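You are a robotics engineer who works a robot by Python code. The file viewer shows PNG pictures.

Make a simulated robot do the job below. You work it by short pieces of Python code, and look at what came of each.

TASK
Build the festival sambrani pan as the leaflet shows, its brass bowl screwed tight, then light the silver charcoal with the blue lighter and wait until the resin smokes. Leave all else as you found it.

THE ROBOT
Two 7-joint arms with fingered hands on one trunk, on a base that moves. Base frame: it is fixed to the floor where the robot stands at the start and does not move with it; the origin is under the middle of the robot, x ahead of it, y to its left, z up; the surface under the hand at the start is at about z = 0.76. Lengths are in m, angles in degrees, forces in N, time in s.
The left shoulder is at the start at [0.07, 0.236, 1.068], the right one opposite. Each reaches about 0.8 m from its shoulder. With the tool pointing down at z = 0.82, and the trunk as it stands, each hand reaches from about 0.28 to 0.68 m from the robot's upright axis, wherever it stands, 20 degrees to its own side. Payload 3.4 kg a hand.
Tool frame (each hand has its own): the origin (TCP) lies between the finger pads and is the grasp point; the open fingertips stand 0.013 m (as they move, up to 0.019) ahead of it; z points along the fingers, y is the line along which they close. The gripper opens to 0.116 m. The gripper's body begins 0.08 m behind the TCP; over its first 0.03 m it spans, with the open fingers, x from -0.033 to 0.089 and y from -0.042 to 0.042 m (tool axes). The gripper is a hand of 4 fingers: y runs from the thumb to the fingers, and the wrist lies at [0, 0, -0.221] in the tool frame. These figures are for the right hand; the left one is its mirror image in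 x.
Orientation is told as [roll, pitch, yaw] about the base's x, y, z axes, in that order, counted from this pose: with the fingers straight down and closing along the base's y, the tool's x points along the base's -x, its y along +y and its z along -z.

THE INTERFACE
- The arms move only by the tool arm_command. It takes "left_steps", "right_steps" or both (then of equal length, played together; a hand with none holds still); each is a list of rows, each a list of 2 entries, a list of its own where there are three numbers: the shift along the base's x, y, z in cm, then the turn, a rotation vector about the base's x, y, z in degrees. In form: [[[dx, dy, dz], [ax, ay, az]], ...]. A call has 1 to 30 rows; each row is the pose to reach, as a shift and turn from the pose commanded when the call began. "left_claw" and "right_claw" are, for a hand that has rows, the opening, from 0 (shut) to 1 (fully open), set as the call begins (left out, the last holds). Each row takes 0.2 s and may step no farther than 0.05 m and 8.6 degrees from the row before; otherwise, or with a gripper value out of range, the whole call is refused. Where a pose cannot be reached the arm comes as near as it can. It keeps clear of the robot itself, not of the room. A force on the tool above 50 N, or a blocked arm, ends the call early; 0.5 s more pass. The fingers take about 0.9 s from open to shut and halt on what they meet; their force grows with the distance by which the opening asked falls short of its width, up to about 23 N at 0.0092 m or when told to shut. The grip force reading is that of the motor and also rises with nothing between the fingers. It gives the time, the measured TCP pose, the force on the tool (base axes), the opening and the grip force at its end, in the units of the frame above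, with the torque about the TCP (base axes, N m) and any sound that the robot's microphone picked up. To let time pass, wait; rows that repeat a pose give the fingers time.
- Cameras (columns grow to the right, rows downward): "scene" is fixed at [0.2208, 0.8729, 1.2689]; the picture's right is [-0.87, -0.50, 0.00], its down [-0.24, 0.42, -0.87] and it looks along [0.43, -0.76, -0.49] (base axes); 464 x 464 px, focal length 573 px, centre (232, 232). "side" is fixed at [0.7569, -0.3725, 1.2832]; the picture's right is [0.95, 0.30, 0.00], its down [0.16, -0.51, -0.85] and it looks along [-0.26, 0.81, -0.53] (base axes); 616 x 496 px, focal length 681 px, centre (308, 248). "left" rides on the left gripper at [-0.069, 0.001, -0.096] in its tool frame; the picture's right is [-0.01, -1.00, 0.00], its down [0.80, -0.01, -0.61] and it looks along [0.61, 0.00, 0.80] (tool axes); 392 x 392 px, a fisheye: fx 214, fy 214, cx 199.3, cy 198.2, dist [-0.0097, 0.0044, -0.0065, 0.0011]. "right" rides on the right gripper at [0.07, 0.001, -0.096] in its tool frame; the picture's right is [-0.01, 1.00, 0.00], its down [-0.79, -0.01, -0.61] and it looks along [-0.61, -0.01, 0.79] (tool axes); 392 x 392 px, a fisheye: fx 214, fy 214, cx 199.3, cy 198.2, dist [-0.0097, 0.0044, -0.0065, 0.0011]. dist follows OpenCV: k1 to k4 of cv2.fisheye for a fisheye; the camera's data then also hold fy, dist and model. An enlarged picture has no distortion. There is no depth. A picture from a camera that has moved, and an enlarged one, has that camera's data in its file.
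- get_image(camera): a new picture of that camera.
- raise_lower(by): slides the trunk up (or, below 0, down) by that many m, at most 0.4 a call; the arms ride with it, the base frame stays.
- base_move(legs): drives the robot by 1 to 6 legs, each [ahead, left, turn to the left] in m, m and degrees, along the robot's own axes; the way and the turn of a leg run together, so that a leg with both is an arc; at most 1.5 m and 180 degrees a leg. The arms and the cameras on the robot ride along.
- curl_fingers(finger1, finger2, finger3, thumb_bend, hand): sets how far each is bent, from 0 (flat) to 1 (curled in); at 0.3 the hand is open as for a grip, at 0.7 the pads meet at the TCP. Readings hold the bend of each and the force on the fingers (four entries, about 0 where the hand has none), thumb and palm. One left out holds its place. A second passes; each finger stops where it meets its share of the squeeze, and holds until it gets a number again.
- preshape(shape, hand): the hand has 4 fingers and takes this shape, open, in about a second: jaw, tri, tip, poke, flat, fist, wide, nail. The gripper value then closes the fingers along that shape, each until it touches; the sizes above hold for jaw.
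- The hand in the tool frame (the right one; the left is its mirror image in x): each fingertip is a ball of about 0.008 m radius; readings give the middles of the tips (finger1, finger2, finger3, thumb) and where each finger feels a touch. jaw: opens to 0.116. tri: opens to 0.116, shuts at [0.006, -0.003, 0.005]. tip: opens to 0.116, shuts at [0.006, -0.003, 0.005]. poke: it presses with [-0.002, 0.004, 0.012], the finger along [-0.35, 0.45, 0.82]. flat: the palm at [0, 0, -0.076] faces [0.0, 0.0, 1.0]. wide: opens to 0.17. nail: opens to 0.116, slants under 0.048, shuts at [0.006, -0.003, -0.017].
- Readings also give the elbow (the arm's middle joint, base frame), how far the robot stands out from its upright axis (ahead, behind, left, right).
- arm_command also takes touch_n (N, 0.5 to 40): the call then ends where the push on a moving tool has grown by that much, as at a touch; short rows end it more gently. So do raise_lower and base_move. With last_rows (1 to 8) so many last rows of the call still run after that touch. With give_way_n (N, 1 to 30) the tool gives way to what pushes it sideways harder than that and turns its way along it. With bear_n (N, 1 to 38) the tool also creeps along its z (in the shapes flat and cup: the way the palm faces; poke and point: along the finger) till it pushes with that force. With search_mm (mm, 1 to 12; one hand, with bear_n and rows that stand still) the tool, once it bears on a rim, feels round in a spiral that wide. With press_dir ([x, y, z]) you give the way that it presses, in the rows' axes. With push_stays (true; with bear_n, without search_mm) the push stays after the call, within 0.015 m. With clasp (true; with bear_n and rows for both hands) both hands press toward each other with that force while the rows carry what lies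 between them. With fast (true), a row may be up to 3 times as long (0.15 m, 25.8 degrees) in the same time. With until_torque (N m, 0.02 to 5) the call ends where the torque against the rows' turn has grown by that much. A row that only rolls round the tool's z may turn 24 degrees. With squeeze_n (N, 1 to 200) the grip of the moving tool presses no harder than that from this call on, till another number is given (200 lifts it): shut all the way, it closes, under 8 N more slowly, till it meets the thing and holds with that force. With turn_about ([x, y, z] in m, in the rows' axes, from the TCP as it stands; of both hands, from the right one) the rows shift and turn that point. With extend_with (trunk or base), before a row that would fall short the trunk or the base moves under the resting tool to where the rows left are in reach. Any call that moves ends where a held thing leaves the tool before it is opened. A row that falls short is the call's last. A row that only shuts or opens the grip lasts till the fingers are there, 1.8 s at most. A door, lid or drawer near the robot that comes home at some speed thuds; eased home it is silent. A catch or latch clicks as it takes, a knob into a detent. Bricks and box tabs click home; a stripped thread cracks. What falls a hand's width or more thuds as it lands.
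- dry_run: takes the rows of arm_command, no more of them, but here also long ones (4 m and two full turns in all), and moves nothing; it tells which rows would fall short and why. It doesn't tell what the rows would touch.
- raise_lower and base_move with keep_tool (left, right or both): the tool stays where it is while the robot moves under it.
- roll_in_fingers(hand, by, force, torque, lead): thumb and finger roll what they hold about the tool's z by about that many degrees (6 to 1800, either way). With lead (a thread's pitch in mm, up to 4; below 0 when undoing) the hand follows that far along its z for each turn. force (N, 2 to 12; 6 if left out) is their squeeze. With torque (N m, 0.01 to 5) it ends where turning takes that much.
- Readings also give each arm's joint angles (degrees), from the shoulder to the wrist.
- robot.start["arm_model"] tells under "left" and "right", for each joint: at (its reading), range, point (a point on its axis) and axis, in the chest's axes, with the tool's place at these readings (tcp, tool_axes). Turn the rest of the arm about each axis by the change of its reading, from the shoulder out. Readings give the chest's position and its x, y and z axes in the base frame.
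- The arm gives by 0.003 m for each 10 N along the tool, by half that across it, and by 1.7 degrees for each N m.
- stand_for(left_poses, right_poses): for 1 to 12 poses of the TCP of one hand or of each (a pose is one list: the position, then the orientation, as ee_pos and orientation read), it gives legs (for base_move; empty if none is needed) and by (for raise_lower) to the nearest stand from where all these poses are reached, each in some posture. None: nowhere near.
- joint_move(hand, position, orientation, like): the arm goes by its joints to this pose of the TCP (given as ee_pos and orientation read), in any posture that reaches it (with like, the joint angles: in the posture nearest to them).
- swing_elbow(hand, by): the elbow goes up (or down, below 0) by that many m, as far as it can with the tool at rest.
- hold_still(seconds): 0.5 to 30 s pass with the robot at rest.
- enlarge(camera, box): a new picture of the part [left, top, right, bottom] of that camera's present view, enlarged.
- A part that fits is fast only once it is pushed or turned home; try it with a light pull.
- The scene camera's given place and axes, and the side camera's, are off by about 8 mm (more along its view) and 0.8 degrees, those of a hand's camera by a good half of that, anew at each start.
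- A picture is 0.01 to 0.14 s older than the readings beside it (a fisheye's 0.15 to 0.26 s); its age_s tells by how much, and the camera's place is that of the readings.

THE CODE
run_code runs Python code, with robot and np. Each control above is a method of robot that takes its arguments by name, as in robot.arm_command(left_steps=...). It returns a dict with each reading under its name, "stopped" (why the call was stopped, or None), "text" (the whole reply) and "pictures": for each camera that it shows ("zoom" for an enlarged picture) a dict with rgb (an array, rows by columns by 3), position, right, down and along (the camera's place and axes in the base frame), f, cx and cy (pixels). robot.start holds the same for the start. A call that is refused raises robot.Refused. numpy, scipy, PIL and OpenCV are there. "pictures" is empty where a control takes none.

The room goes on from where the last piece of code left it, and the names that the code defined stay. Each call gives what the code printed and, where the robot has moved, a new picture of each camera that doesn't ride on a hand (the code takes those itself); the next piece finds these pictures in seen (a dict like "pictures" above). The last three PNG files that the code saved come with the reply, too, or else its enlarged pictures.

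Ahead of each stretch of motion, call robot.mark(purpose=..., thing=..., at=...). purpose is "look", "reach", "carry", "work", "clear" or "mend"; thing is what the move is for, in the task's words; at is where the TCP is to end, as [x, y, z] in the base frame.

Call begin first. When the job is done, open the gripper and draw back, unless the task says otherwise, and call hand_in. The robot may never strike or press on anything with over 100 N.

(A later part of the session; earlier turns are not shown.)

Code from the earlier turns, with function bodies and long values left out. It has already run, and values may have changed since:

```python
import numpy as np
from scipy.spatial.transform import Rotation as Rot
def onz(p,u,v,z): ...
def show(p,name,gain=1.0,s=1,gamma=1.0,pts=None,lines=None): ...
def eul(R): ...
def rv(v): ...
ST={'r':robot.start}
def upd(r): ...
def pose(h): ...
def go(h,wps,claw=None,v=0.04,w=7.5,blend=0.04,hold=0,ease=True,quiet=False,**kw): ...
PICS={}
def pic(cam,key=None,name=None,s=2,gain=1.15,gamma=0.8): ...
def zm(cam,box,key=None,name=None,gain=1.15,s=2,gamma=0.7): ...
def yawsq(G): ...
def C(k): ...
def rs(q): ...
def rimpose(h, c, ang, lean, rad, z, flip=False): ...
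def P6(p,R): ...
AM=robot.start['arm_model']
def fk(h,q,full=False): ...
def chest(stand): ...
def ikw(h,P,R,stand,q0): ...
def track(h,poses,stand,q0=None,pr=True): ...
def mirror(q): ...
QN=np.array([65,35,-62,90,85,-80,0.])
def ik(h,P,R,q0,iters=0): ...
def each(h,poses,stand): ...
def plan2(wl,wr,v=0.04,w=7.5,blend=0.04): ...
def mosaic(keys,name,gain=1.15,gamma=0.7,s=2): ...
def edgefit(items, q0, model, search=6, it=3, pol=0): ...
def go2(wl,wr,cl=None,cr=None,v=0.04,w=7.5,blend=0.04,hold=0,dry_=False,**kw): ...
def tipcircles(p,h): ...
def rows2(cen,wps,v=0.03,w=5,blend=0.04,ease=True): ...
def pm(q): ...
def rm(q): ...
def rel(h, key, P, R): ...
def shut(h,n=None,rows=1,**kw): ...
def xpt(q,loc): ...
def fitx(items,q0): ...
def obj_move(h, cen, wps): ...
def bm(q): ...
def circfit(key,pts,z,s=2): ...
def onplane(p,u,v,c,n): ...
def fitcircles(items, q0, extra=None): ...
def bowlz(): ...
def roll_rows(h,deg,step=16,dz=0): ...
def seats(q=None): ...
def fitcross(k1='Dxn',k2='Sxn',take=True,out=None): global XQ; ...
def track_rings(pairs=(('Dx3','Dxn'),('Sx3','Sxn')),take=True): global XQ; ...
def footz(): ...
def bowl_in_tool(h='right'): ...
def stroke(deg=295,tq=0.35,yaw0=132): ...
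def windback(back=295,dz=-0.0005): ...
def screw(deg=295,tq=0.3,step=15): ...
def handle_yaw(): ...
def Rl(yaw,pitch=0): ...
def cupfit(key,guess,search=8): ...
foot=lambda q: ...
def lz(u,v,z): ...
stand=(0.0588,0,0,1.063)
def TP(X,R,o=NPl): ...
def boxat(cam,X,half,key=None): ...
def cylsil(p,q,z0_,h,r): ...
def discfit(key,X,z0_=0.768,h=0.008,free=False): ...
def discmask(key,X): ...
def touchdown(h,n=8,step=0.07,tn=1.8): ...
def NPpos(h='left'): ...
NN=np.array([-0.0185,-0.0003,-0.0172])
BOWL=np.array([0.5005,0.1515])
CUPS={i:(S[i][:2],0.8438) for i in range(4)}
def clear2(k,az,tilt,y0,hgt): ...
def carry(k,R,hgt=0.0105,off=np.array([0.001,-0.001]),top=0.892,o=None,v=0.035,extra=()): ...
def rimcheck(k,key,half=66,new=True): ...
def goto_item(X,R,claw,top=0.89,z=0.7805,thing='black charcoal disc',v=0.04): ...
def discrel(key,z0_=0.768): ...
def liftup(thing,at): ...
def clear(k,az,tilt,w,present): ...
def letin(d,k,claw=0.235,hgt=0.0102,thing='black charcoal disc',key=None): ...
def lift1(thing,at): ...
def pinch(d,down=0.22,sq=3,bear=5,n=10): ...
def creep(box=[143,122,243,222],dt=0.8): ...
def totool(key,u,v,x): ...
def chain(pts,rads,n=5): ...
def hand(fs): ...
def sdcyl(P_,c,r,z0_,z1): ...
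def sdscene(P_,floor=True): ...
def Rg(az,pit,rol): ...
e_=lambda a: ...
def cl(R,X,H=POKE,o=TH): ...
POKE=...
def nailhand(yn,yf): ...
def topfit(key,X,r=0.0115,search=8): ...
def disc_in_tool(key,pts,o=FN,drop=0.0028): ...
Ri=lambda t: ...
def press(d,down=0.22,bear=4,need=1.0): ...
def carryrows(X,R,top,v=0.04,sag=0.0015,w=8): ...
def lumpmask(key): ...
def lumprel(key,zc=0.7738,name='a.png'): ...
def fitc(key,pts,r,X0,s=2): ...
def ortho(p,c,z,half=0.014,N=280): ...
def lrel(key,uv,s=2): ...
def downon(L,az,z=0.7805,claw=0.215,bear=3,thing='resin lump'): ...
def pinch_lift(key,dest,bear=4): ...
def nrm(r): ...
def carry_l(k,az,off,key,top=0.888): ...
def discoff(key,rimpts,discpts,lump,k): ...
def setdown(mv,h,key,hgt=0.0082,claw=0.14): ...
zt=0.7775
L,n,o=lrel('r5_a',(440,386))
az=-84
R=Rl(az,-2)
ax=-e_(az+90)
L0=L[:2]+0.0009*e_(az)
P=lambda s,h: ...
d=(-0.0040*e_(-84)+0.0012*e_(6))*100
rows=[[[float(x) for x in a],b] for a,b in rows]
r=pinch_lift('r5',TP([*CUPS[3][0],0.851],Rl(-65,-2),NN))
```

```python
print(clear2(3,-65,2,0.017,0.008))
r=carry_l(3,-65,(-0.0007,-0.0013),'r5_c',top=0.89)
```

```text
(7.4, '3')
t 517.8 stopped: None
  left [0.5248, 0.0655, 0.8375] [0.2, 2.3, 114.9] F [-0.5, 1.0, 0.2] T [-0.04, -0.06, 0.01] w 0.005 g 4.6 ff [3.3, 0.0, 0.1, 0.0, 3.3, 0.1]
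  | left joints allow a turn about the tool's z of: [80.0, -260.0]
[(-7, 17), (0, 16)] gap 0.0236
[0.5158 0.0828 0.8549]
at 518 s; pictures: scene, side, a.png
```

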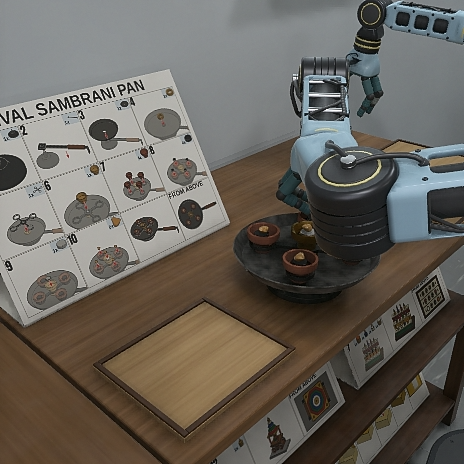

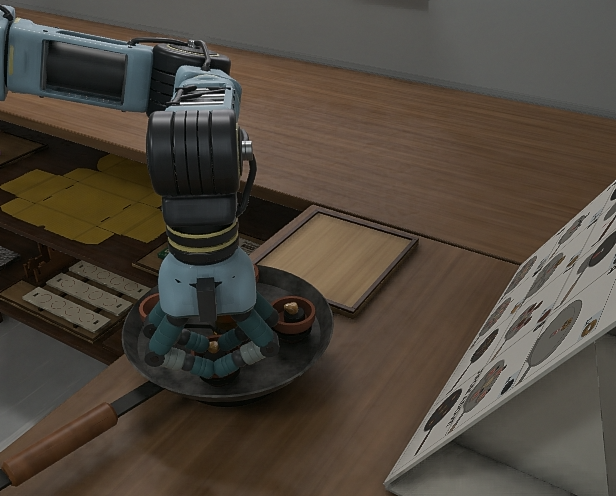

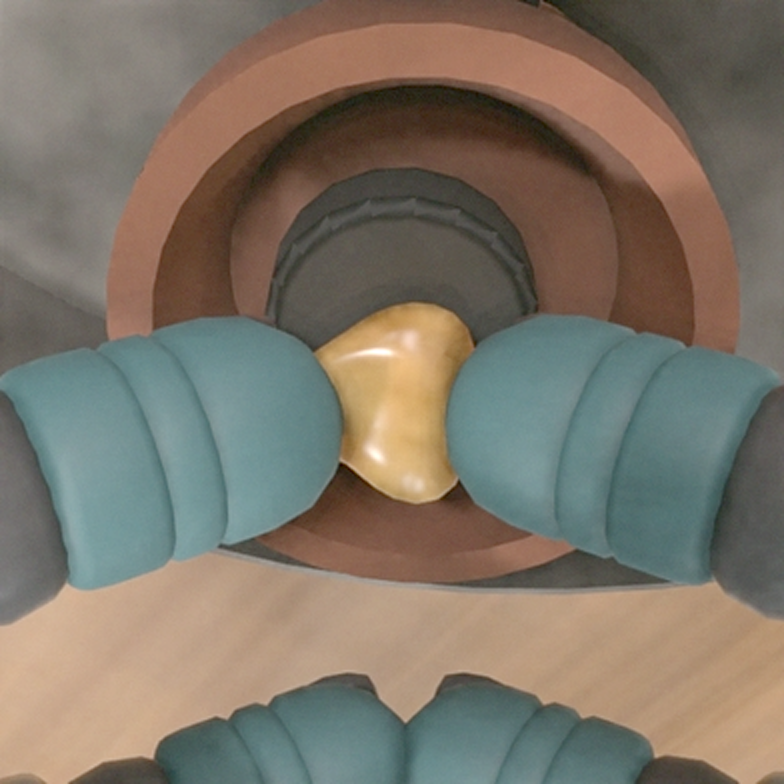

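```python
mv,h=discoff('r5_c',[(106,305),(150,165),(739,315),(695,165),(415,582),(255,540),(575,548),(420,23)],[(266,320),(400,198),(538,320),(300,232),(502,230)],(399,402),3)
mv=mv-0.0006*e_(-65)
if np.linalg.norm(mv)<0.005: setdown(mv,h,'r5_rel',hgt=0.0085)
```

```text
rim [0.5181 0.0851 0.8431] [ 0.04 -0.15  0.05 -0.05 -0.03  0.09 -0.06  0.11] 
disc [0.517  0.0833 0.0116] n [0.5174 0.0841 0.8529] lump [0.5168 0.0837 0.8494] 
move [ 0.0002 -0.0004] height 0.009784566253404958 disc-cup [-0.0011 -0.0018]
t 518.4 stopped: None
  left [0.5244, 0.0665, 0.8363] [0.2, 2.3, 114.9] F [0.1, 0.6, 0.4] T [-0.04, 0.05, 0.0] w 0.005 g 4.9 ff [3.3, 0.0, 0.0, 0.1, 3.2, 0.0]
  | left joints allow a turn about the tool's z of: [80.0, -260.0]
[0.5154 0.0838 0.8537]
t 519.4 stopped: None
  left [0.5243, 0.0665, 0.8361] [0.2, 2.3, 114.9] F [0.7, 0.3, -1.0] T [0.01, -0.01, 0.01] w 0.0157 g 0.1 ff [0.1, 0.0, 0.0, 0.1, 0.0, 0.1]
  | left joints allow a turn about the tool's z of: [80.0, -260.0]
  tips [[-0.019, 0.0157, -0.018], [0.0186, 0.0146, -0.0186], [0.0184, -0.0151, -0.0175], [-0.0189, -0.0166, -0.017]]
at 519 s; pictures: scene, side, a.png
```

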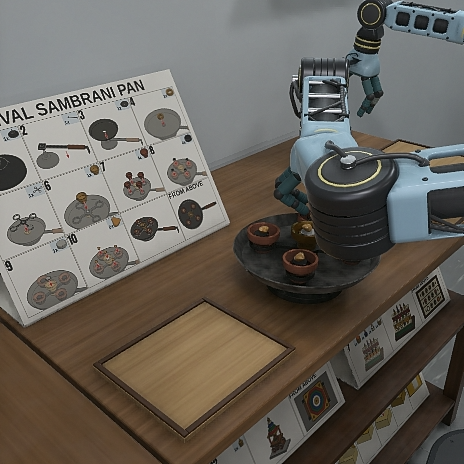

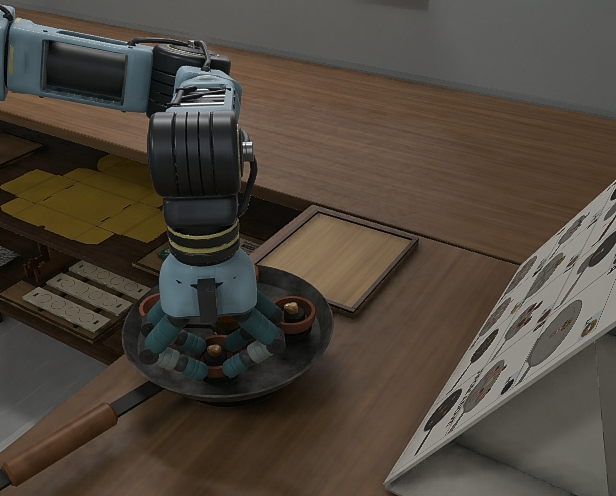

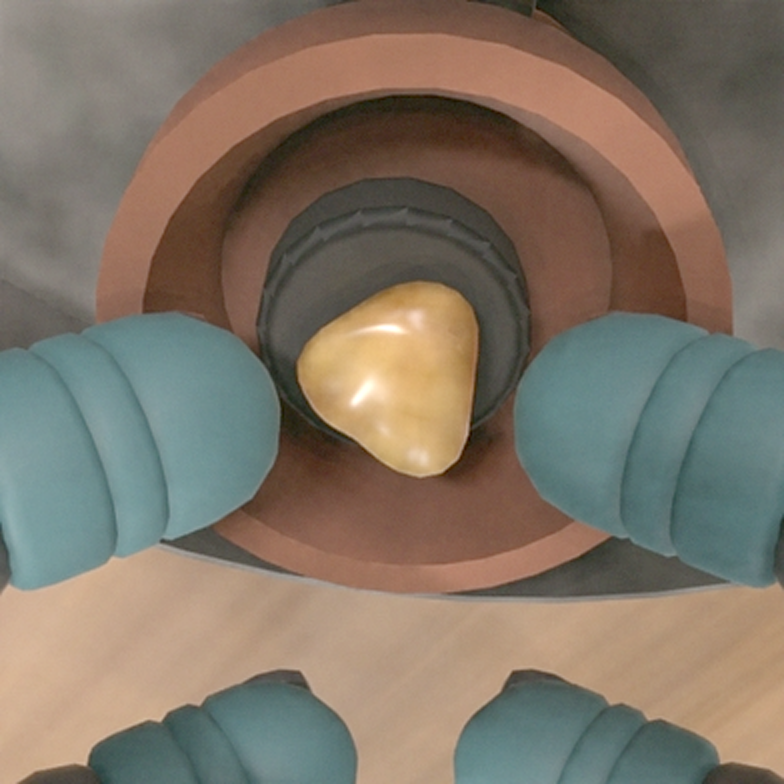

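```python
pic('right','r_now','a.png',gain=1.3)
zm('scene',[285,110,365,190],'sc_l','b.png',gain=1.5,s=2)
show(PICS['r_l1'],'c.png',1.4,2,0.7)
print(pose('right'))
```

```text
(array([ 0.6542, -0.4884,  0.8596]), array([[ 0.2334,  0.9581,  0.1662],
       [ 0.9723, -0.2318, -0.0293],
       [ 0.0105,  0.1685, -0.9856]]))
at 519 s; pictures: a.png, b.png, c.png
```

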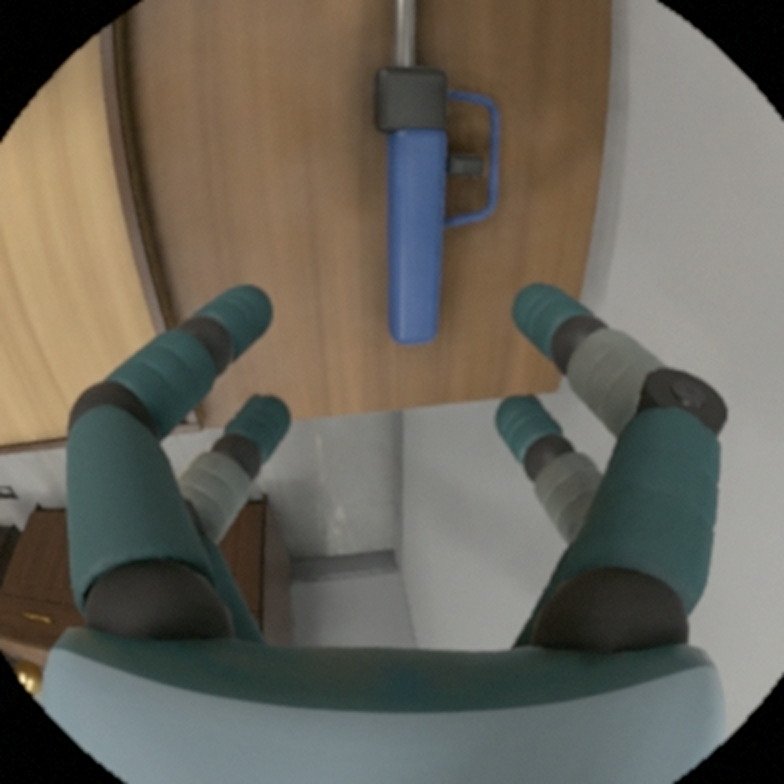

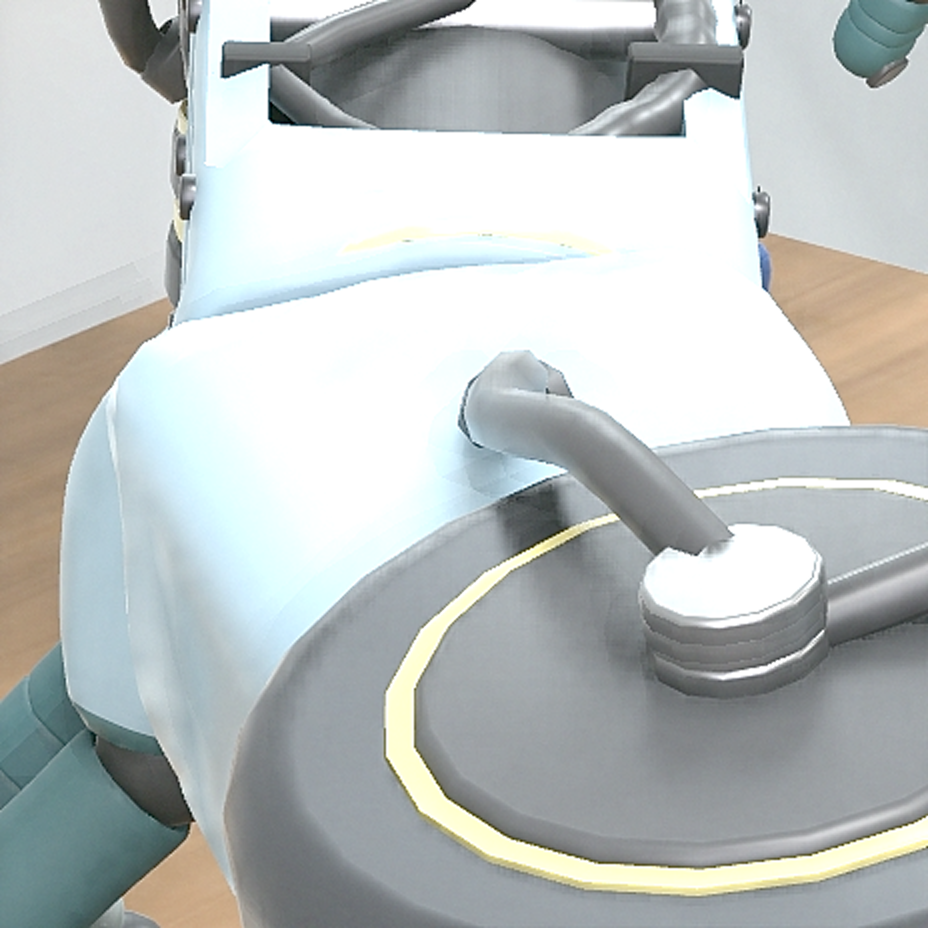

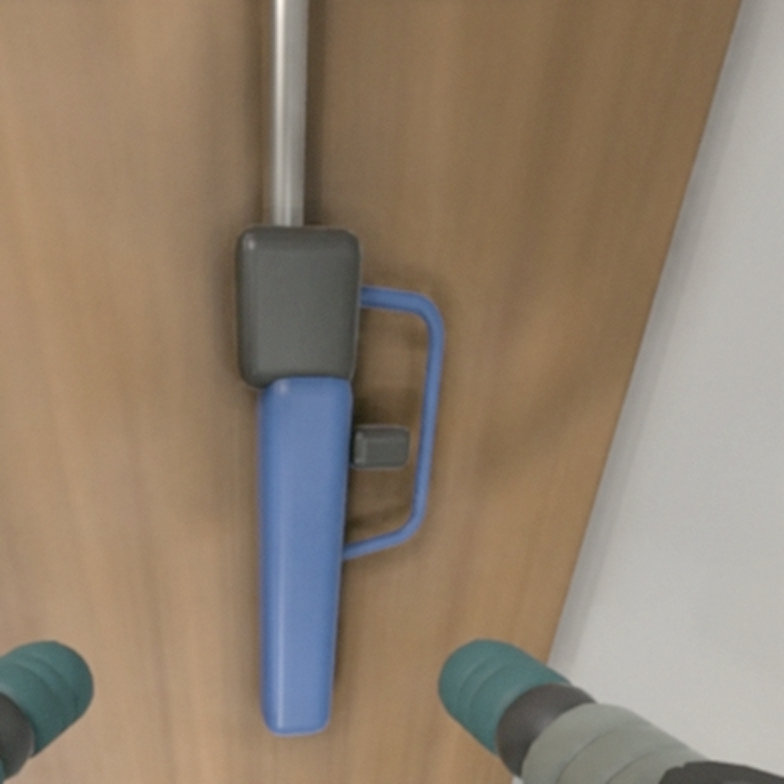

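```python
zm('right',[180,25,275,120],'r_trig','a.png',gain=1.4)
zm('right',[165,90,260,185],'r_butt','b.png',gain=1.4)
print([k for k in PICS if PICS[k].get('cam') in('scene','side')])
```

```text
['S0', 'D0', 'zS', 'zD', 'St2', 'Span', 'Slighter', 'Sh', 'Dh', 'St1', 'Dt1', 'Sh2', 'Dh2', 'Scups', 'Dcups', 'Span2', 'Dpan', 'Dpan2', 'Dhole', 'Dpan3', 'Dhole2', 'Sbowl', 'Dring', 'Sring', 'Sring2', 'Dring2', 'Dx', 'Sx', 'Dx2', 'Sx2', 'Dx3', 'Sx3', 'Db', 'Sb', 'Db2', 'Sb2', 'Dbz', 'Sb3', 'Dxn', 'Sxn', 'Sbf', 'Dhd', 'Dhd0', 'Dc', 'Dc2', 'Dd', 'Dd2', 'Dc3', 'Sc3', 'Sc4', 'Dc5', 'Sc5', 'Sc6', 'Stray', 'Dtray', 's_a', 'c_a', 'c_l1', 'c_l2', 'zs_k1', 'zc_k1', 'zs_p', 'zc_p', 'zs_poke', 'zc_poke', 'zs_p2', 'rs_r1', 'rd_r1', 'rs_r2', 'rd_r2', 'rs_r3', 'rd_r3', 'rs_r4', 'rd_r4', 'rs_r5', 'rd_r5', 'zs_r', 'zc_r', 's_now', 'L2scene', 'L3scene', 'L4scene', 'L5scene', 'L2side', 'L3side', 'L4side', 'L5side', 's_b1', 'sc_l']
at 519 s; pictures: a.png, b.png
```

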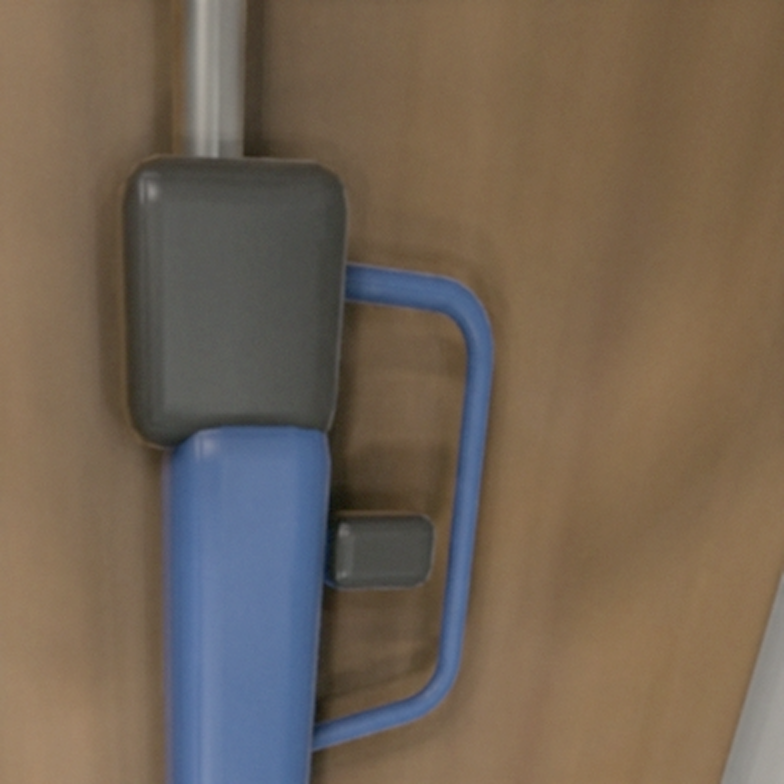

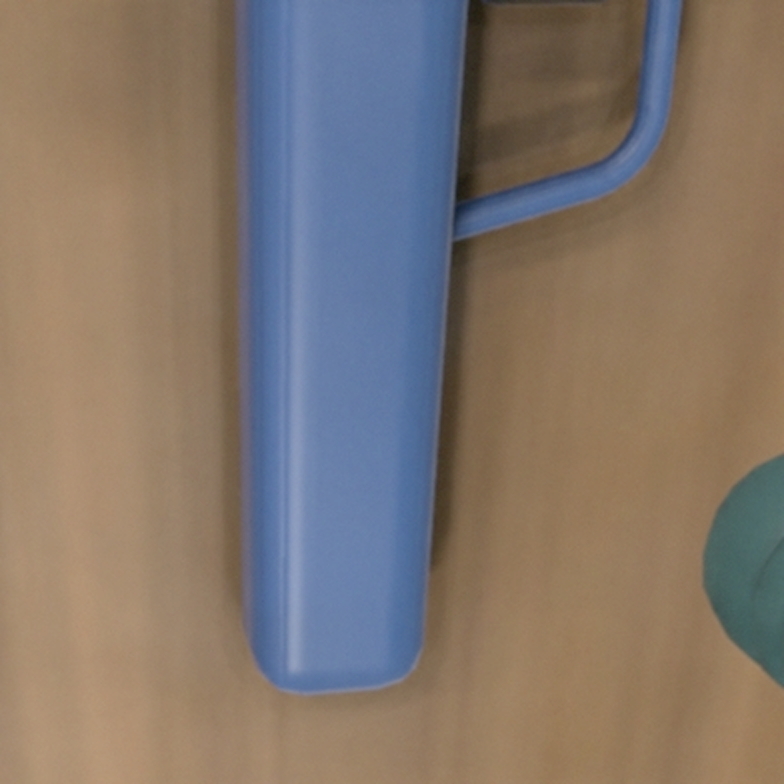

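```python
LT=np.array([0.719,-0.299]);LA=e_(-103.7);LB=e_(-13.7)   # along (tip->butt), across (toward guard)
def lc(key,uv,z):
    X=onz(C(key),uv[0]/2,uv[1]/2,z)[:2]-LT;return np.round([X@LA*1000,X@LB*1000],1)
for nm,uv,z in[('barrel top',(215,2),0.77),('barrel L',(185,2),0.77),('barrel R',(246,2),0.77),('barrel base',(213,150),0.77),('head fl',(140,165),0.78),('head fr',(343,175),0.78),('head rl',(150,440),0.78),('head rr',(333,425),0.78),
  ('guard f in',(350,282),0.77),('guard f corner',(455,298),0.77),('guard out1',(480,345),0.77),('guard out2',(447,680),0.77),('guard r in',(315,738),0.77),
  ('trig fl',(340,516),0.775),('trig fr',(433,518),0.775),('trig rr',(428,585),0.775),('trig rl',(338,587),0.775),('body L',(168,600),0.762),('body topL',(205,600),0.779),('body R',(323,600),0.778)]:
    print(nm,lc('r_trig',uv,z))
for nm,uv,z in[('g',(455,222),0.77),('bodyL',(242,400),0.762),('topL',(290,400),0.779),('R',(443,400),0.778),('butt',(350,690),0.778),('buttL',(290,690),0.779),('buttR',(420,660),0.778)]:
    print(nm,lc('r_butt',uv,z))
show(PICS['Slighter'],'a.png',1.5,2,0.7);show(PICS['c_l1'],'b.png',1.5,2,0.7);show(PICS['c_l2'],'c.png',1.5,2,0.7)
```

```text
barrel top [94.5  2.2]
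barrel L [94.6 -1.5]
barrel R [94.4  6. ]
barrel base [107.3   2.1]
head fl [110.2  -8.7]
head fr [110.6  16.7]
head rl [137.2  -8.2]
head rr [135.7  17.4]
guard f in [119.9  21.4]
guard f corner [121.4  36.8]
guard out1 [126.5  41.4]
guard out2 [170.8  43.1]
guard r in [179.2  20.7]
trig fl [146.7  20.8]
trig fr [147.1  35.4]
trig rr [156.   35.9]
trig rl [156.   21.3]
body L [158.9  -3.3]
body topL [156.7  -0.3]
body R [157.3  18.2]
g [179.1  20.4]
bodyL [201.6  -4. ]
topL [195.9  -0.8]
R [197.3  18. ]
butt [236.2   7.7]
buttL [234.8  -0.7]
buttR [232.5  17.2]
at 519 s; pictures: a.png, b.png, c.png
```

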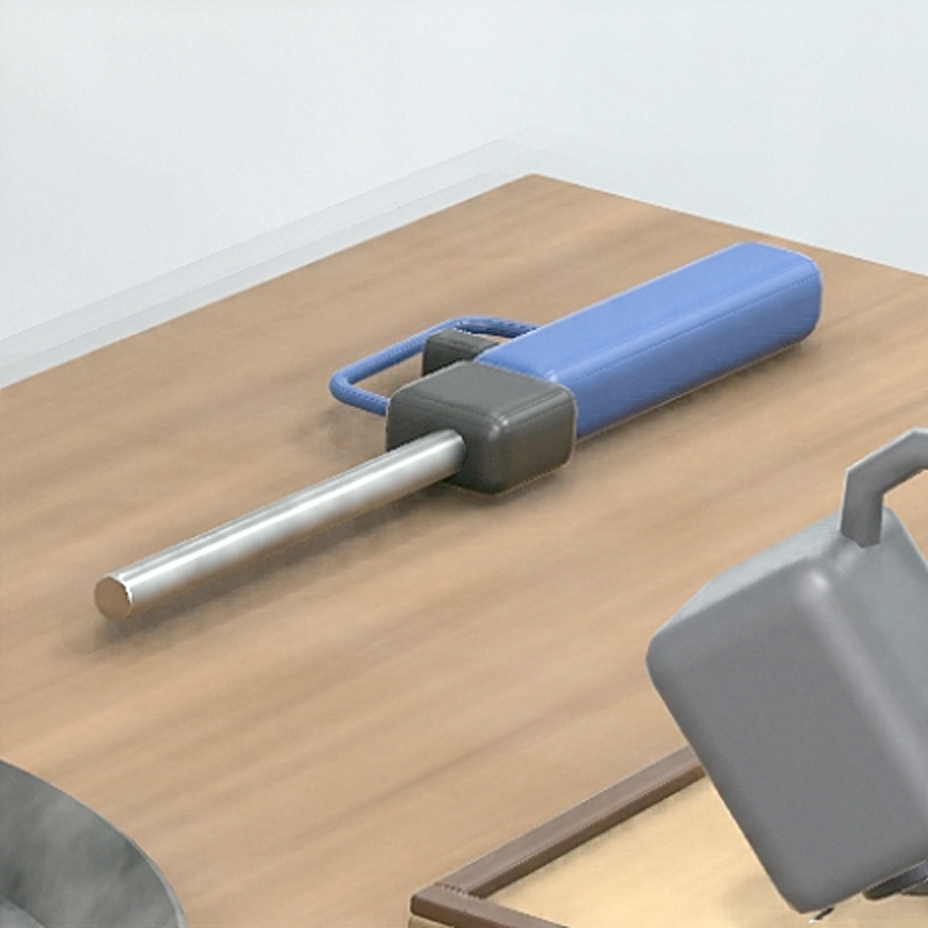

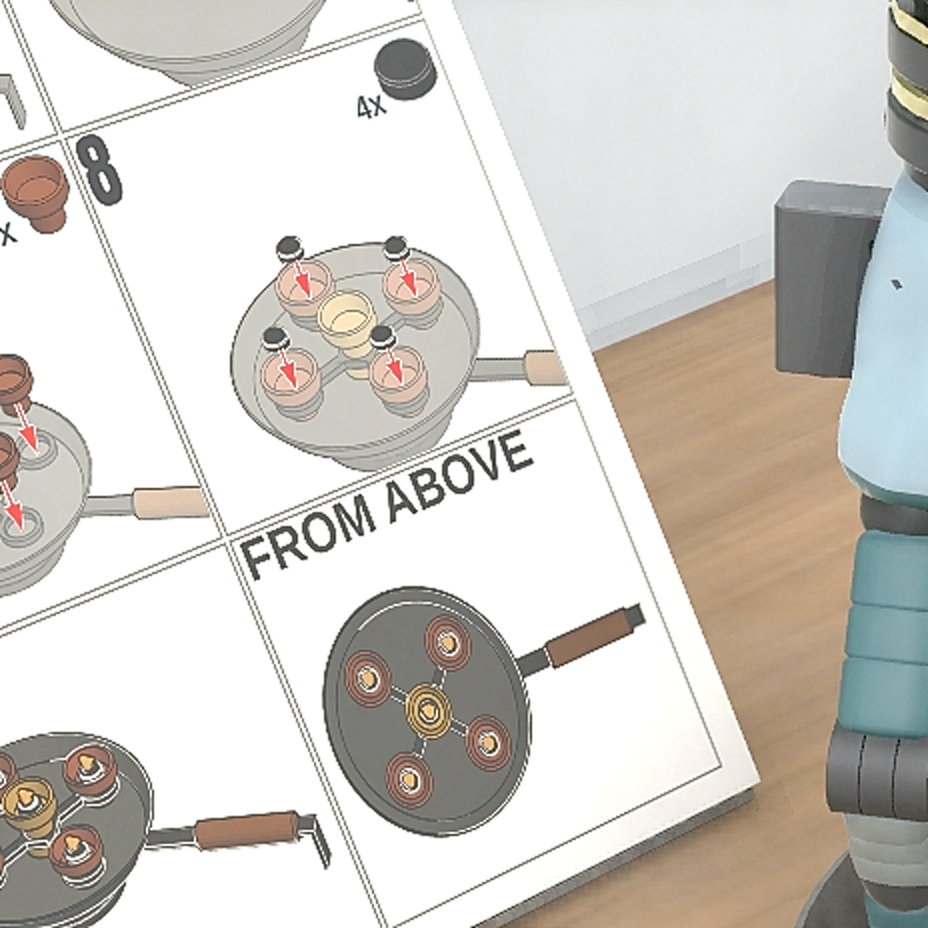

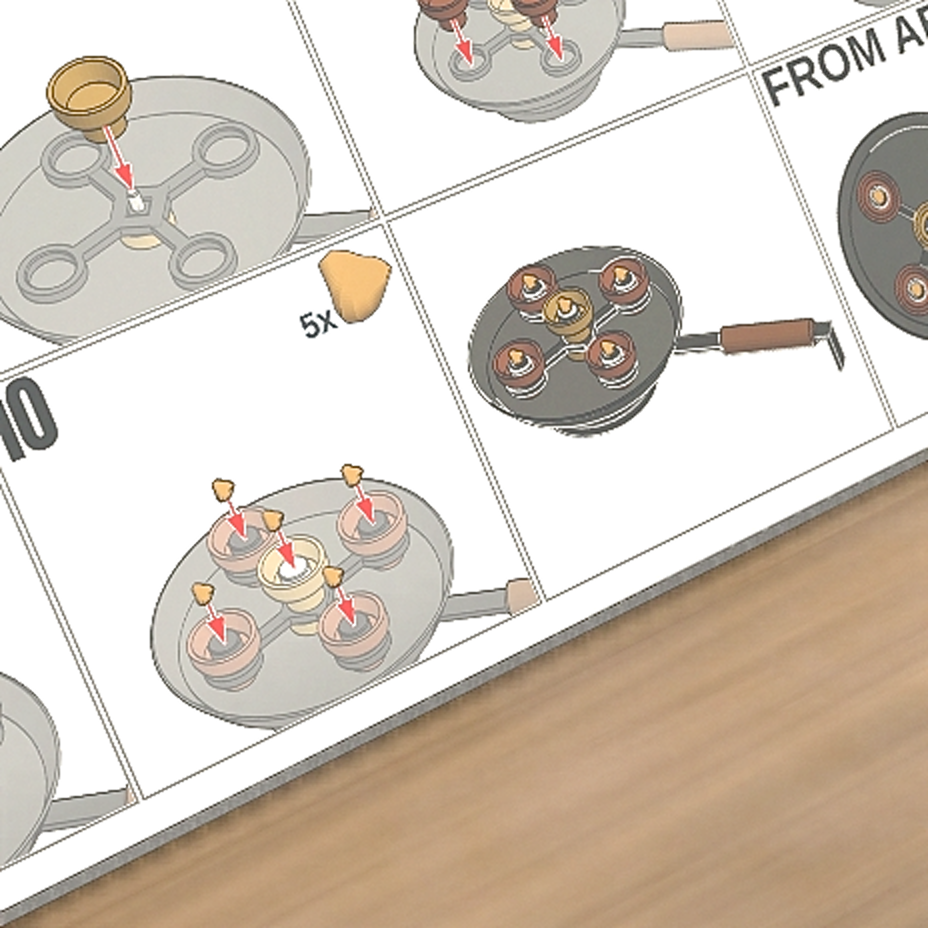

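```python
def RLt(phi,th,rho=0):
    x=np.array([*(np.cos(np.radians(th))*e_(phi)),-np.sin(np.radians(th))]);z=np.array([*e_(phi+90),0]);y=np.cross(z,x)
    return np.array([x,y,z]).T@rv([rho,0,0])
def Lpt(tip,RL,a,b,c=0): return np.array(tip)+RL@np.array([-a,b-0.0021,c])
def margin(h,q):
    lo,hi=np.array(AM[h]['range']).T;return np.minimum(q-lo,hi-q)
qR=np.array(ST['r']['right_joint angles']);qL=np.array(ST['r']['left_joint angles'])
import time;t0=time.time()
for phi in(-20,0,20,40):
  for th in(45,60,75):
    for rho in(0,20,-20):
        RL=RLt(phi,th,rho);tip=np.array([*(BOWL-0.013*e_(phi)),0.859])
        P=Lpt(tip,RL,0.2095,0.0085,-0.005)
        q,ep,er=ikw('right',P,RL,stand,qR)
        c,Rz=chest(stand);F=fk('right',q,True)[3];el=c+Rz@F[3];wr=P-0.221*RL[:,2]
        print(phi,th,rho,'R',q.round(0),'%.3f %.1f'%(ep,er),'m',margin('right',q).min().round(0),'el',el.round(2),'wr',wr.round(2))
print(time.time()-t0)
```

```text
-20 45 0 R [-32. -23. -55. 135.  21. -58. 172.] 0.006 1.4 m 0.0 el [ 0.01 -0.11  0.85] wr [ 0.27 -0.    1.  ]
-20 45 20 R [-33. -13. -61. 129.  23. -22. 172.] 0.000 0.0 m 0.0 el [ 0.   -0.15  0.84] wr [0.22 0.03 0.95]
-20 45 -20 R [ 116.   17. -111.  130.  164.   23.  172.] 0.003 1.5 m 0.0 el [ 0.38 -0.29  1.17] wr [ 0.32 -0.01  1.06]
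-20 60 0 R [ 101.   20. -104.  134.  164.   44.  172.] 0.002 0.9 m 0.0 el [ 0.39 -0.3   1.11] wr [ 0.31 -0.02  1.04]
-20 60 20 R [ 71.   9. -95. 132. -27. -69. -32.] 0.000 0.0 m 12.0 el [ 0.39 -0.25  0.97] wr [0.25 0.02 1.  ]
-20 60 -20 R [ 101.   27. -100.  124.  164.    8.  172.] 0.008 3.6 m 0.0 el [ 0.38 -0.34  1.11] wr [ 0.37 -0.03  1.08]
-20 75 0 R [ 48.  17. -59. 129.  28. -41. -76.] 0.000 0.0 m 15.0 el [ 0.34 -0.29  0.9 ] wr [ 0.35 -0.04  1.06]
-20 75 20 R [ 64.  14. -80. 132. -13. -62. -33.] 0.000 0.0 m 12.0 el [ 0.38 -0.27  0.95] wr [0.29 0.   1.04]
-20 75 -20 R [ 83.  31. -88. 116. 164.  -5. 172.] 0.016 7.4 m 0.0 el [ 0.38 -0.35  1.03] wr [ 0.43 -0.05  1.08]
0 45 0 R [  89.   36. -103.  137.  134.   15.  172.] 0.000 0.0 m 0.0 el [ 0.37 -0.37  1.05] wr [ 0.33 -0.07  1.  ]
0 45 20 R [-20.  -2. -44. 139.  56. -44. 172.] 0.000 0.0 m 0.0 el [ 0.06 -0.21  0.8 ] wr [ 0.28 -0.06  0.95]
0 45 -20 R [ 95.  34. -96. 127. 145. -15. 172.] 0.000 0.0 m 0.0 el [ 0.37 -0.37  1.08] wr [ 0.39 -0.06  1.06]
0 60 0 R [ 86.  37. -92. 130. 153.   3. 172.] 0.000 0.0 m 0.0 el [ 0.36 -0.38  1.05] wr [ 0.38 -0.07  1.04]
0 60 20 R [ 72.  33. -91. 138. 150.  33. 159.] 0.000 0.0 m 6.0 el [ 0.36 -0.36  0.99] wr [ 0.31 -0.06  1.  ]
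0 60 -20 R [ 92.  33. -90. 115. 160. -27. 172.] 0.000 0.0 m 0.0 el [ 0.38 -0.36  1.07] wr [ 0.44 -0.06  1.08]
0 75 0 R [ 80.  36. -84. 120. 164.  -7. 172.] 0.008 3.6 m 0.0 el [ 0.37 -0.37  1.02] wr [ 0.43 -0.07  1.06]
0 75 20 R [ 38.  19. -54. 133.  31. -36. -84.] 0.000 0.0 m 11.0 el [ 0.31 -0.3   0.87] wr [ 0.35 -0.06  1.04]
0 75 -20 R [ 82.  28. -82. 101. 164. -39. 172.] 0.013 5.6 m 0.0 el [ 0.38 -0.34  1.03] wr [ 0.5  -0.06  1.08]
20 45 0 R [ 37.  32. -48. 125. 119. -49. 171.] 0.000 0.0 m 1.0 el [ 0.29 -0.36  0.88] wr [ 0.42 -0.12  1.  ]
20 45 20 R [ 20.  35. -48. 133. 119. -30. 160.] 0.000 0.0 m 11.0 el [ 0.23 -0.37  0.85] wr [ 0.37 -0.12  0.95]
20 45 -20 R [ 59.  29. -58. 112. 129. -64. 172.] 0.000 0.0 m 0.0 el [ 0.35 -0.35  0.95] wr [ 0.47 -0.09  1.06]
20 60 0 R [ 65.  37. -68. 115. 147. -39. 172.] 0.000 0.0 m 0.0 el [ 0.35 -0.38  0.97] wr [ 0.46 -0.1   1.04]
20 60 20 R [ 52.  42. -66. 130. 138. -14. 172.] 0.000 0.0 m 0.0 el [ 0.31 -0.4   0.93] wr [ 0.39 -0.11  1.  ]
20 60 -20 R [ 76.  26. -72.  97. 151. -64. 172.] 0.000 0.0 m 0.0 el [ 0.38 -0.33  1.01] wr [ 0.52 -0.07  1.08]
20 75 0 R [ 77.  32. -78. 102. 164. -42. 172.] 0.007 2.9 m 0.0 el [ 0.37 -0.36  1.01] wr [ 0.51 -0.09  1.06]
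20 75 20 R [ 74.  40. -79. 121. 164. -11. 172.] 0.002 0.9 m 0.0 el [ 0.35 -0.39  1.  ] wr [ 0.43 -0.1   1.04]
20 75 -20 R [ 83.  18. -79.  78. 164. -72. 172.] 0.008 3.3 m 0.0 el [ 0.4  -0.29  1.03] wr [ 0.58 -0.05  1.08]
40 45 0 R [ 42.  24. -42. 102. 134. -81. 161.] 0.000 0.0 m 11.0 el [ 0.32 -0.33  0.89] wr [ 0.52 -0.13  1.  ]
40 45 20 R [ 26.  29. -38. 113. 136. -64. 156.] 0.000 0.0 m 16.0 el [ 0.26 -0.35  0.85] wr [ 0.47 -0.15  0.95]
40 45 -20 R [ 56.  15. -46.  90. 131. -99. 164.] 0.000 0.0 m 8.0 el [ 0.37 -0.29  0.93] wr [ 0.55 -0.08  1.06]
40 60 0 R [ 58.  23. -53.  92. 144. -77. 172.] 0.000 0.0 m 0.0 el [ 0.36 -0.32  0.94] wr [ 0.55 -0.1   1.04]
40 60 20 R [ 43.  31. -48. 110. 142. -55. 172.] 0.000 0.0 m 0.0 el [ 0.31 -0.36  0.9 ] wr [ 0.49 -0.13  1.  ]
40 60 -20 R [  68.    8.  -54.   72.  141. -101.  172.] 0.000 0.0 m 0.0 el [ 0.39 -0.25  0.98] wr [ 0.6  -0.05  1.08]
40 75 0 R [ 78.  19. -74.  76. 164. -76. 172.] 0.005 1.9 m 0.0 el [ 0.39 -0.3   1.02] wr [ 0.59 -0.07  1.06]
40 75 20 R [ 70.  33. -72. 100. 164. -47. 172.] 0.004 1.7 m 0.0 el [ 0.36 -0.36  0.99] wr [ 0.52 -0.1   1.04]
40 75 -20 R [  85.   -1.  -75.   44.  162. -106.  172.] 0.000 0.0 m 0.0 el [ 0.4  -0.2   1.05] wr [ 0.64 -0.01  1.08]
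3.300859212875366
at 519 s; pictures: none, as the robot has not moved
```

```python
RL0=np.array([[*(-LA),0],[*LB,0],[0,0,-1]]).T;tip0=np.array([*(LT+0.0021*LB),0.7695])
def slerp(Ra,Rb,t): return Rot.from_rotvec(Rot.from_matrix(Rb@Ra.T).as_rotvec()*t).as_matrix()@Ra
Pg,Rg_=pose('right');res=[]
for phi in(-30,-15,0,15):
  for th in(45,60,75):
    for rho in(0,20,40):
        RL=RLt(phi,th,rho);tip=np.array([*(BOWL-0.013*e_(phi)),0.859]);P=Lpt(tip,RL,0.2095,0.0085,-0.005)
        q=qR;mm=99;j6=-99
        for t in np.linspace(0,1,7)[1:]:
            q,ep,er=ikw('right',Pg*(1-t)+P*t+[0,0,0.07*np.sin(np.pi*t)],slerp(Rg_,RL,t),stand,q);mm=min(mm,margin('right',q).min());j6=max(j6,q[5])
        c,Rz=chest(stand);el=c+Rz@fk('right',q,True)[3][3];wr=P-0.221*RL[:,2]
        print(phi,th,rho,'R',q.round(0),'%.3f %.1f'%(ep,er),'m',round(mm),'j6max',round(j6),'el',el.round(2),'wr',wr.round(2),'rot',round(np.degrees(Rot.from_matrix(RL@Rg_.T).magnitude())))
```

```text
-30 45 0 R [ 49.   4. -84. 129. 164.  59. 104.] 0.000 0.0 m 0 j6max 59 el [ 0.34 -0.23  0.88] wr [0.24 0.04 1.  ] rot 166
-30 45 20 R [-44. -23. -64. 119.  30. -11. 149.] 0.000 0.0 m 0 j6max -11 el [-0.03 -0.1   0.88] wr [0.2  0.08 0.95] rot 178
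-30 45 40 R [  70.  -23. -114.  101.  -46. -105.  -32.] 0.000 0.0 m 0 j6max -96 el [ 0.35 -0.1   0.97] wr [0.18 0.14 0.9 ] rot 169
-30 60 0 R [ 86.  12. -98. 130. 164.  59. 157.] 0.009 4.1 m 0 j6max 59 el [ 0.4  -0.26  1.04] wr [0.28 0.02 1.04] rot 177
-30 60 20 R [ 100.   -8. -106.  124.  -11.  -92.   -9.] 0.000 0.0 m 0 j6max -91 el [ 0.4  -0.17  1.1 ] wr [0.23 0.06 1.  ] rot 170
-30 60 40 R [  92.  -23. -108.  109.  -18. -112.  -11.] 0.000 0.0 m 0 j6max -95 el [ 0.37 -0.1   1.06] wr [0.2  0.13 0.97] rot 158
-30 75 0 R [ 54.  13. -67. 130.   7. -51. -56.] 0.000 0.0 m 0 j6max -51 el [ 0.36 -0.27  0.91] wr [ 0.32 -0.01  1.06] rot 172
-30 75 20 R [ 89.   4. -94. 127.  -9. -82. -11.] 0.000 0.0 m 1 j6max -82 el [ 0.41 -0.23  1.05] wr [0.27 0.04 1.04] rot 159
-30 75 40 R [ 113.  -17. -104.  114.   11. -107.   14.] 0.000 0.0 m 0 j6max -94 el [ 0.37 -0.13  1.16] wr [0.23 0.11 1.02] rot 146
-15 45 0 R [ 82.  21. -99. 137. 164.  42. 138.] 0.000 0.0 m 0 j6max 42 el [ 0.39 -0.31  1.02] wr [ 0.28 -0.02  1.  ] rot 156
-15 45 20 R [ 38.  14. -88. 133. 136.  45. 118.] 0.000 0.0 m 0 j6max 45 el [ 0.3  -0.28  0.85] wr [0.23 0.01 0.95] rot 170
-15 45 40 R [ 100.  -23. -124.  119.  -29. -113.   -6.] 0.000 0.0 m 0 j6max -91 el [ 0.37 -0.11  1.09] wr [0.2  0.06 0.9 ] rot 176
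-15 60 0 R [  98.   25. -101.  134.  164.   35.  169.] 0.000 0.0 m 0 j6max 35 el [ 0.39 -0.33  1.09] wr [ 0.32 -0.03  1.04] rot 167
-15 60 20 R [ 38.  12. -76. 135. -24. -48. -63.] 0.000 0.0 m 0 j6max -48 el [ 0.31 -0.27  0.85] wr [ 0.26 -0.    1.  ] rot 180
-15 60 40 R [ 116.  -18. -116.  126.   -6. -107.   15.] 0.000 0.0 m 0 j6max -90 el [ 0.36 -0.13  1.16] wr [0.22 0.05 0.97] rot 166
-15 75 0 R [ 83.  31. -90. 128. 164.  21. 172.] 0.009 4.3 m 0 j6max 21 el [ 0.38 -0.35  1.03] wr [ 0.37 -0.05  1.06] rot 177
-15 75 20 R [ 50.  15. -70. 133.  -7. -52. -49.] 0.000 0.0 m 0 j6max -52 el [ 0.35 -0.28  0.9 ] wr [ 0.3  -0.01  1.04] rot 169
-15 75 40 R [  99.    1. -102.  128.   -9.  -93.    3.] 0.000 0.0 m 0 j6max -90 el [ 0.4  -0.21  1.1 ] wr [0.25 0.04 1.02] rot 155
0 45 0 R [  89.   36. -103.  137.  134.   15.  172.] 0.000 0.0 m 0 j6max 15 el [ 0.37 -0.37  1.05] wr [ 0.33 -0.07  1.  ] rot 147
0 45 20 R [ 54.  33. -91. 139. 131.  28. 144.] 0.000 0.0 m 0 j6max 28 el [ 0.33 -0.36  0.92] wr [ 0.28 -0.06  0.95] rot 161
0 45 40 R [-15.   9. -59. 132. 103.  -3. 123.] 0.000 0.0 m 0 j6max -3 el [ 0.08 -0.26  0.79] wr [ 0.23 -0.02  0.9 ] rot 177
0 60 0 R [ 86.  37. -92. 130. 153.   3. 172.] 0.000 0.0 m 0 j6max 3 el [ 0.36 -0.38  1.05] wr [ 0.38 -0.07  1.04] rot 157
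0 60 20 R [ 72.  33. -91. 138. 150.  33. 159.] 0.000 0.0 m 0 j6max 33 el [ 0.36 -0.36  0.99] wr [ 0.31 -0.06  1.  ] rot 171
0 60 40 R [ 63.  19. -97. 137. -46. -62. -23.] 0.000 0.0 m 0 j6max -62 el [ 0.37 -0.3   0.94] wr [ 0.25 -0.02  0.97] rot 174
0 75 0 R [ 80.  36. -84. 120. 164.  -7. 172.] 0.008 3.6 m 0 j6max -7 el [ 0.37 -0.37  1.02] wr [ 0.43 -0.07  1.06] rot 167
0 75 20 R [ 38.  19. -54. 133.  31. -36. -84.] 0.000 0.0 m 0 j6max -36 el [ 0.31 -0.3   0.87] wr [ 0.35 -0.06  1.04] rot 179
0 75 40 R [ 53.  18. -76. 136. -20. -56. -35.] 0.000 0.0 m 0 j6max -56 el [ 0.35 -0.29  0.91] wr [ 0.29 -0.02  1.02] rot 164
15 45 0 R [ 45.  38. -59. 129. 121. -35. 172.] 0.000 0.0 m 0 j6max -35 el [ 0.3  -0.39  0.91] wr [ 0.4  -0.11  1.  ] rot 137
15 45 20 R [ 23.  36. -55. 136. 110. -19. 165.] 0.000 0.0 m 0 j6max -19 el [ 0.24 -0.38  0.85] wr [ 0.34 -0.11  0.95] rot 153
15 45 40 R [ -5.  23. -50. 136. 116. -15. 136.] 0.000 0.0 m 0 j6max -15 el [ 0.13 -0.32  0.8 ] wr [ 0.29 -0.08  0.9 ] rot 169
15 60 0 R [ 69.  39. -74. 120. 148. -29. 172.] 0.000 0.0 m 0 j6max -29 el [ 0.35 -0.39  0.99] wr [ 0.44 -0.1   1.04] rot 147
15 60 20 R [ 59.  42. -75. 133. 138.  -2. 172.] 0.000 0.0 m 0 j6max -2 el [ 0.32 -0.4   0.95] wr [ 0.37 -0.1   1.  ] rot 162
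15 60 40 R [ 52.  37. -83. 139. 129.  28. 168.] 0.000 0.0 m 0 j6max 28 el [ 0.32 -0.38  0.92] wr [ 0.3  -0.08  0.97] rot 178
15 75 0 R [ 77.  34. -79. 107. 164. -33. 172.] 0.007 3.1 m 0 j6max -33 el [ 0.37 -0.36  1.01] wr [ 0.49 -0.09  1.06] rot 157
15 75 20 R [ 75.  40. -81. 125. 164.  -2. 172.] 0.002 0.8 m 0 j6max -2 el [ 0.35 -0.39  1.01] wr [ 0.41 -0.09  1.04] rot 172
15 75 40 R [ 27.  17. -50. 136.  24. -35. -87.] 0.000 0.0 m 0 j6max -35 el [ 0.27 -0.29  0.83] wr [ 0.34 -0.07  1.02] rot 174
at 519 s; pictures: none, as the robot has not moved
```

```python
print(POKE); print(QN)
show(PICS['l_poke'],'a.png',1.3,2,0.7);show(PICS['zs_poke'],'b.png',1.4,2,0.7);show(PICS['zc_poke'],'c.png',1.4,2,0.7)
print(ST['r']['right_fingertips'])
```

```text
(array([[-0.0013,  0.0006,  0.0065],
       [-0.0029, -0.0014,  0.003 ],
       [-0.0046, -0.0034, -0.0005],
       [-0.0062, -0.0055, -0.004 ],
       [-0.0078, -0.0075, -0.0075],
       [-0.0078, -0.0075, -0.0075],
       [-0.0106, -0.0109, -0.0139],
       [-0.0134, -0.0143, -0.0203],
       [-0.0162, -0.0176, -0.0266],
       [-0.019 , -0.021 , -0.033 ],
       [-0.019 , -0.021 , -0.033 ],
       [-0.0187, -0.0227, -0.0442],
       [-0.0185, -0.0245, -0.0555],
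       [-0.0182, -0.0263, -0.0668],
       [-0.018 , -0.028 , -0.078 ],
       [-0.019 ,  0.0134, -0.0206],
       [-0.019 ,  0.017 , -0.0229],
       [-0.019 ,  0.0207, -0.0253],
       [-0.019 ,  0.0244, -0.0277],
       [-0.019 ,  0.028 , -0.03  ],
       [-0.019 ,  0.028 , -0.03  ],
       [-0.019 ,  0.0355, -0.0328],
       [-0.019 ,  0.043 , -0.0355],
       [-0.019 ,  0.0505, -0.0382],
       [-0.019 ,  0.058 , -0.041 ],
       [-0.019 ,  0.058 , -0.041 ],
       [-0.019 ,  0.0505, -0.0508],
       [-0.019 ,  0.043 , -0.0605],
       [-0.019 ,  0.0355, -0.0702],
       [-0.019 ,  0.028 , -0.08  ],
       [ 0.019 ,  0.013 , -0.0207],
       [ 0.019 ,  0.0168, -0.023 ],
       [ 0.019 ,  0.0205, -0.0253],
       [ 0.019 ,  0.0243, -0.0277],
       [ 0.019 ,  0.028 , -0.03  ],
       [ 0.019 ,  0.028 , -0.03  ],
       [ 0.019 ,  0.0355, -0.0328],
       [ 0.019 ,  0.043 , -0.0355],
       [ 0.019 ,  0.0505, -0.0382],
       [ 0.019 ,  0.058 , -0.041 ],
       [ 0.019 ,  0.058 , -0.041 ],
       [ 0.019 ,  0.0505, -0.0508],
       [ 0.019 ,  0.043 , -0.0605],
       [ 0.019 ,  0.0355, -0.0702],
       [ 0.019 ,  0.028 , -0.08  ],
       [ 0.019 , -0.013 , -0.0207],
       [ 0.019 , -0.0168, -0.023 ],
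       [ 0.019 , -0.0205, -0.0253],
       [ 0.019 , -0.0243, -0.0277],
       [ 0.019 , -0.028 , -0.03  ],
       [ 0.019 , -0.028 , -0.03  ],
       [ 0.019 , -0.0355, -0.0328],
       [ 0.019 , -0.043 , -0.0355],
       [ 0.019 , -0.0505, -0.0382],
       [ 0.019 , -0.058 , -0.041 ],
       [ 0.019 , -0.058 , -0.041 ],
       [ 0.019 , -0.0505, -0.0508],
       [ 0.019 , -0.043 , -0.0605],
       [ 0.019 , -0.0355, -0.0702],
       [ 0.019 , -0.028 , -0.08  ],
       [-0.069 ,  0.    , -0.096 ]]), array([0.0085, 0.0086, 0.0087, 0.0087, 0.0088, 0.0088, 0.0095, 0.0101,
       0.0108, 0.0115, 0.0115, 0.0119, 0.0123, 0.0126, 0.013 , 0.0085,
       0.0086, 0.0087, 0.0087, 0.0088, 0.0088, 0.0095, 0.0101, 0.0108,
       0.0115, 0.0115, 0.0119, 0.0123, 0.0126, 0.013 , 0.0085, 0.0086,
       0.0087, 0.0087, 0.0088, 0.0088, 0.0095, 0.0101, 0.0108, 0.0115,
       0.0115, 0.0119, 0.0123, 0.0126, 0.013 , 0.0085, 0.0086, 0.0087,
       0.0087, 0.0088, 0.0088, 0.0095, 0.0101, 0.0108, 0.0115, 0.0115,
       0.0119, 0.0123, 0.0126, 0.013 , 0.024 ]))
[ 65.  35. -62.  90.  85. -80.   0.]
[[0.0191, 0.0391, 0.0037], [-0.0193, 0.0395, 0.0037], [-0.0195, -0.0397, 0.0053], [0.0183, -0.0397, 0.0038]]
at 519 s; pictures: a.png, b.png, c.png
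```

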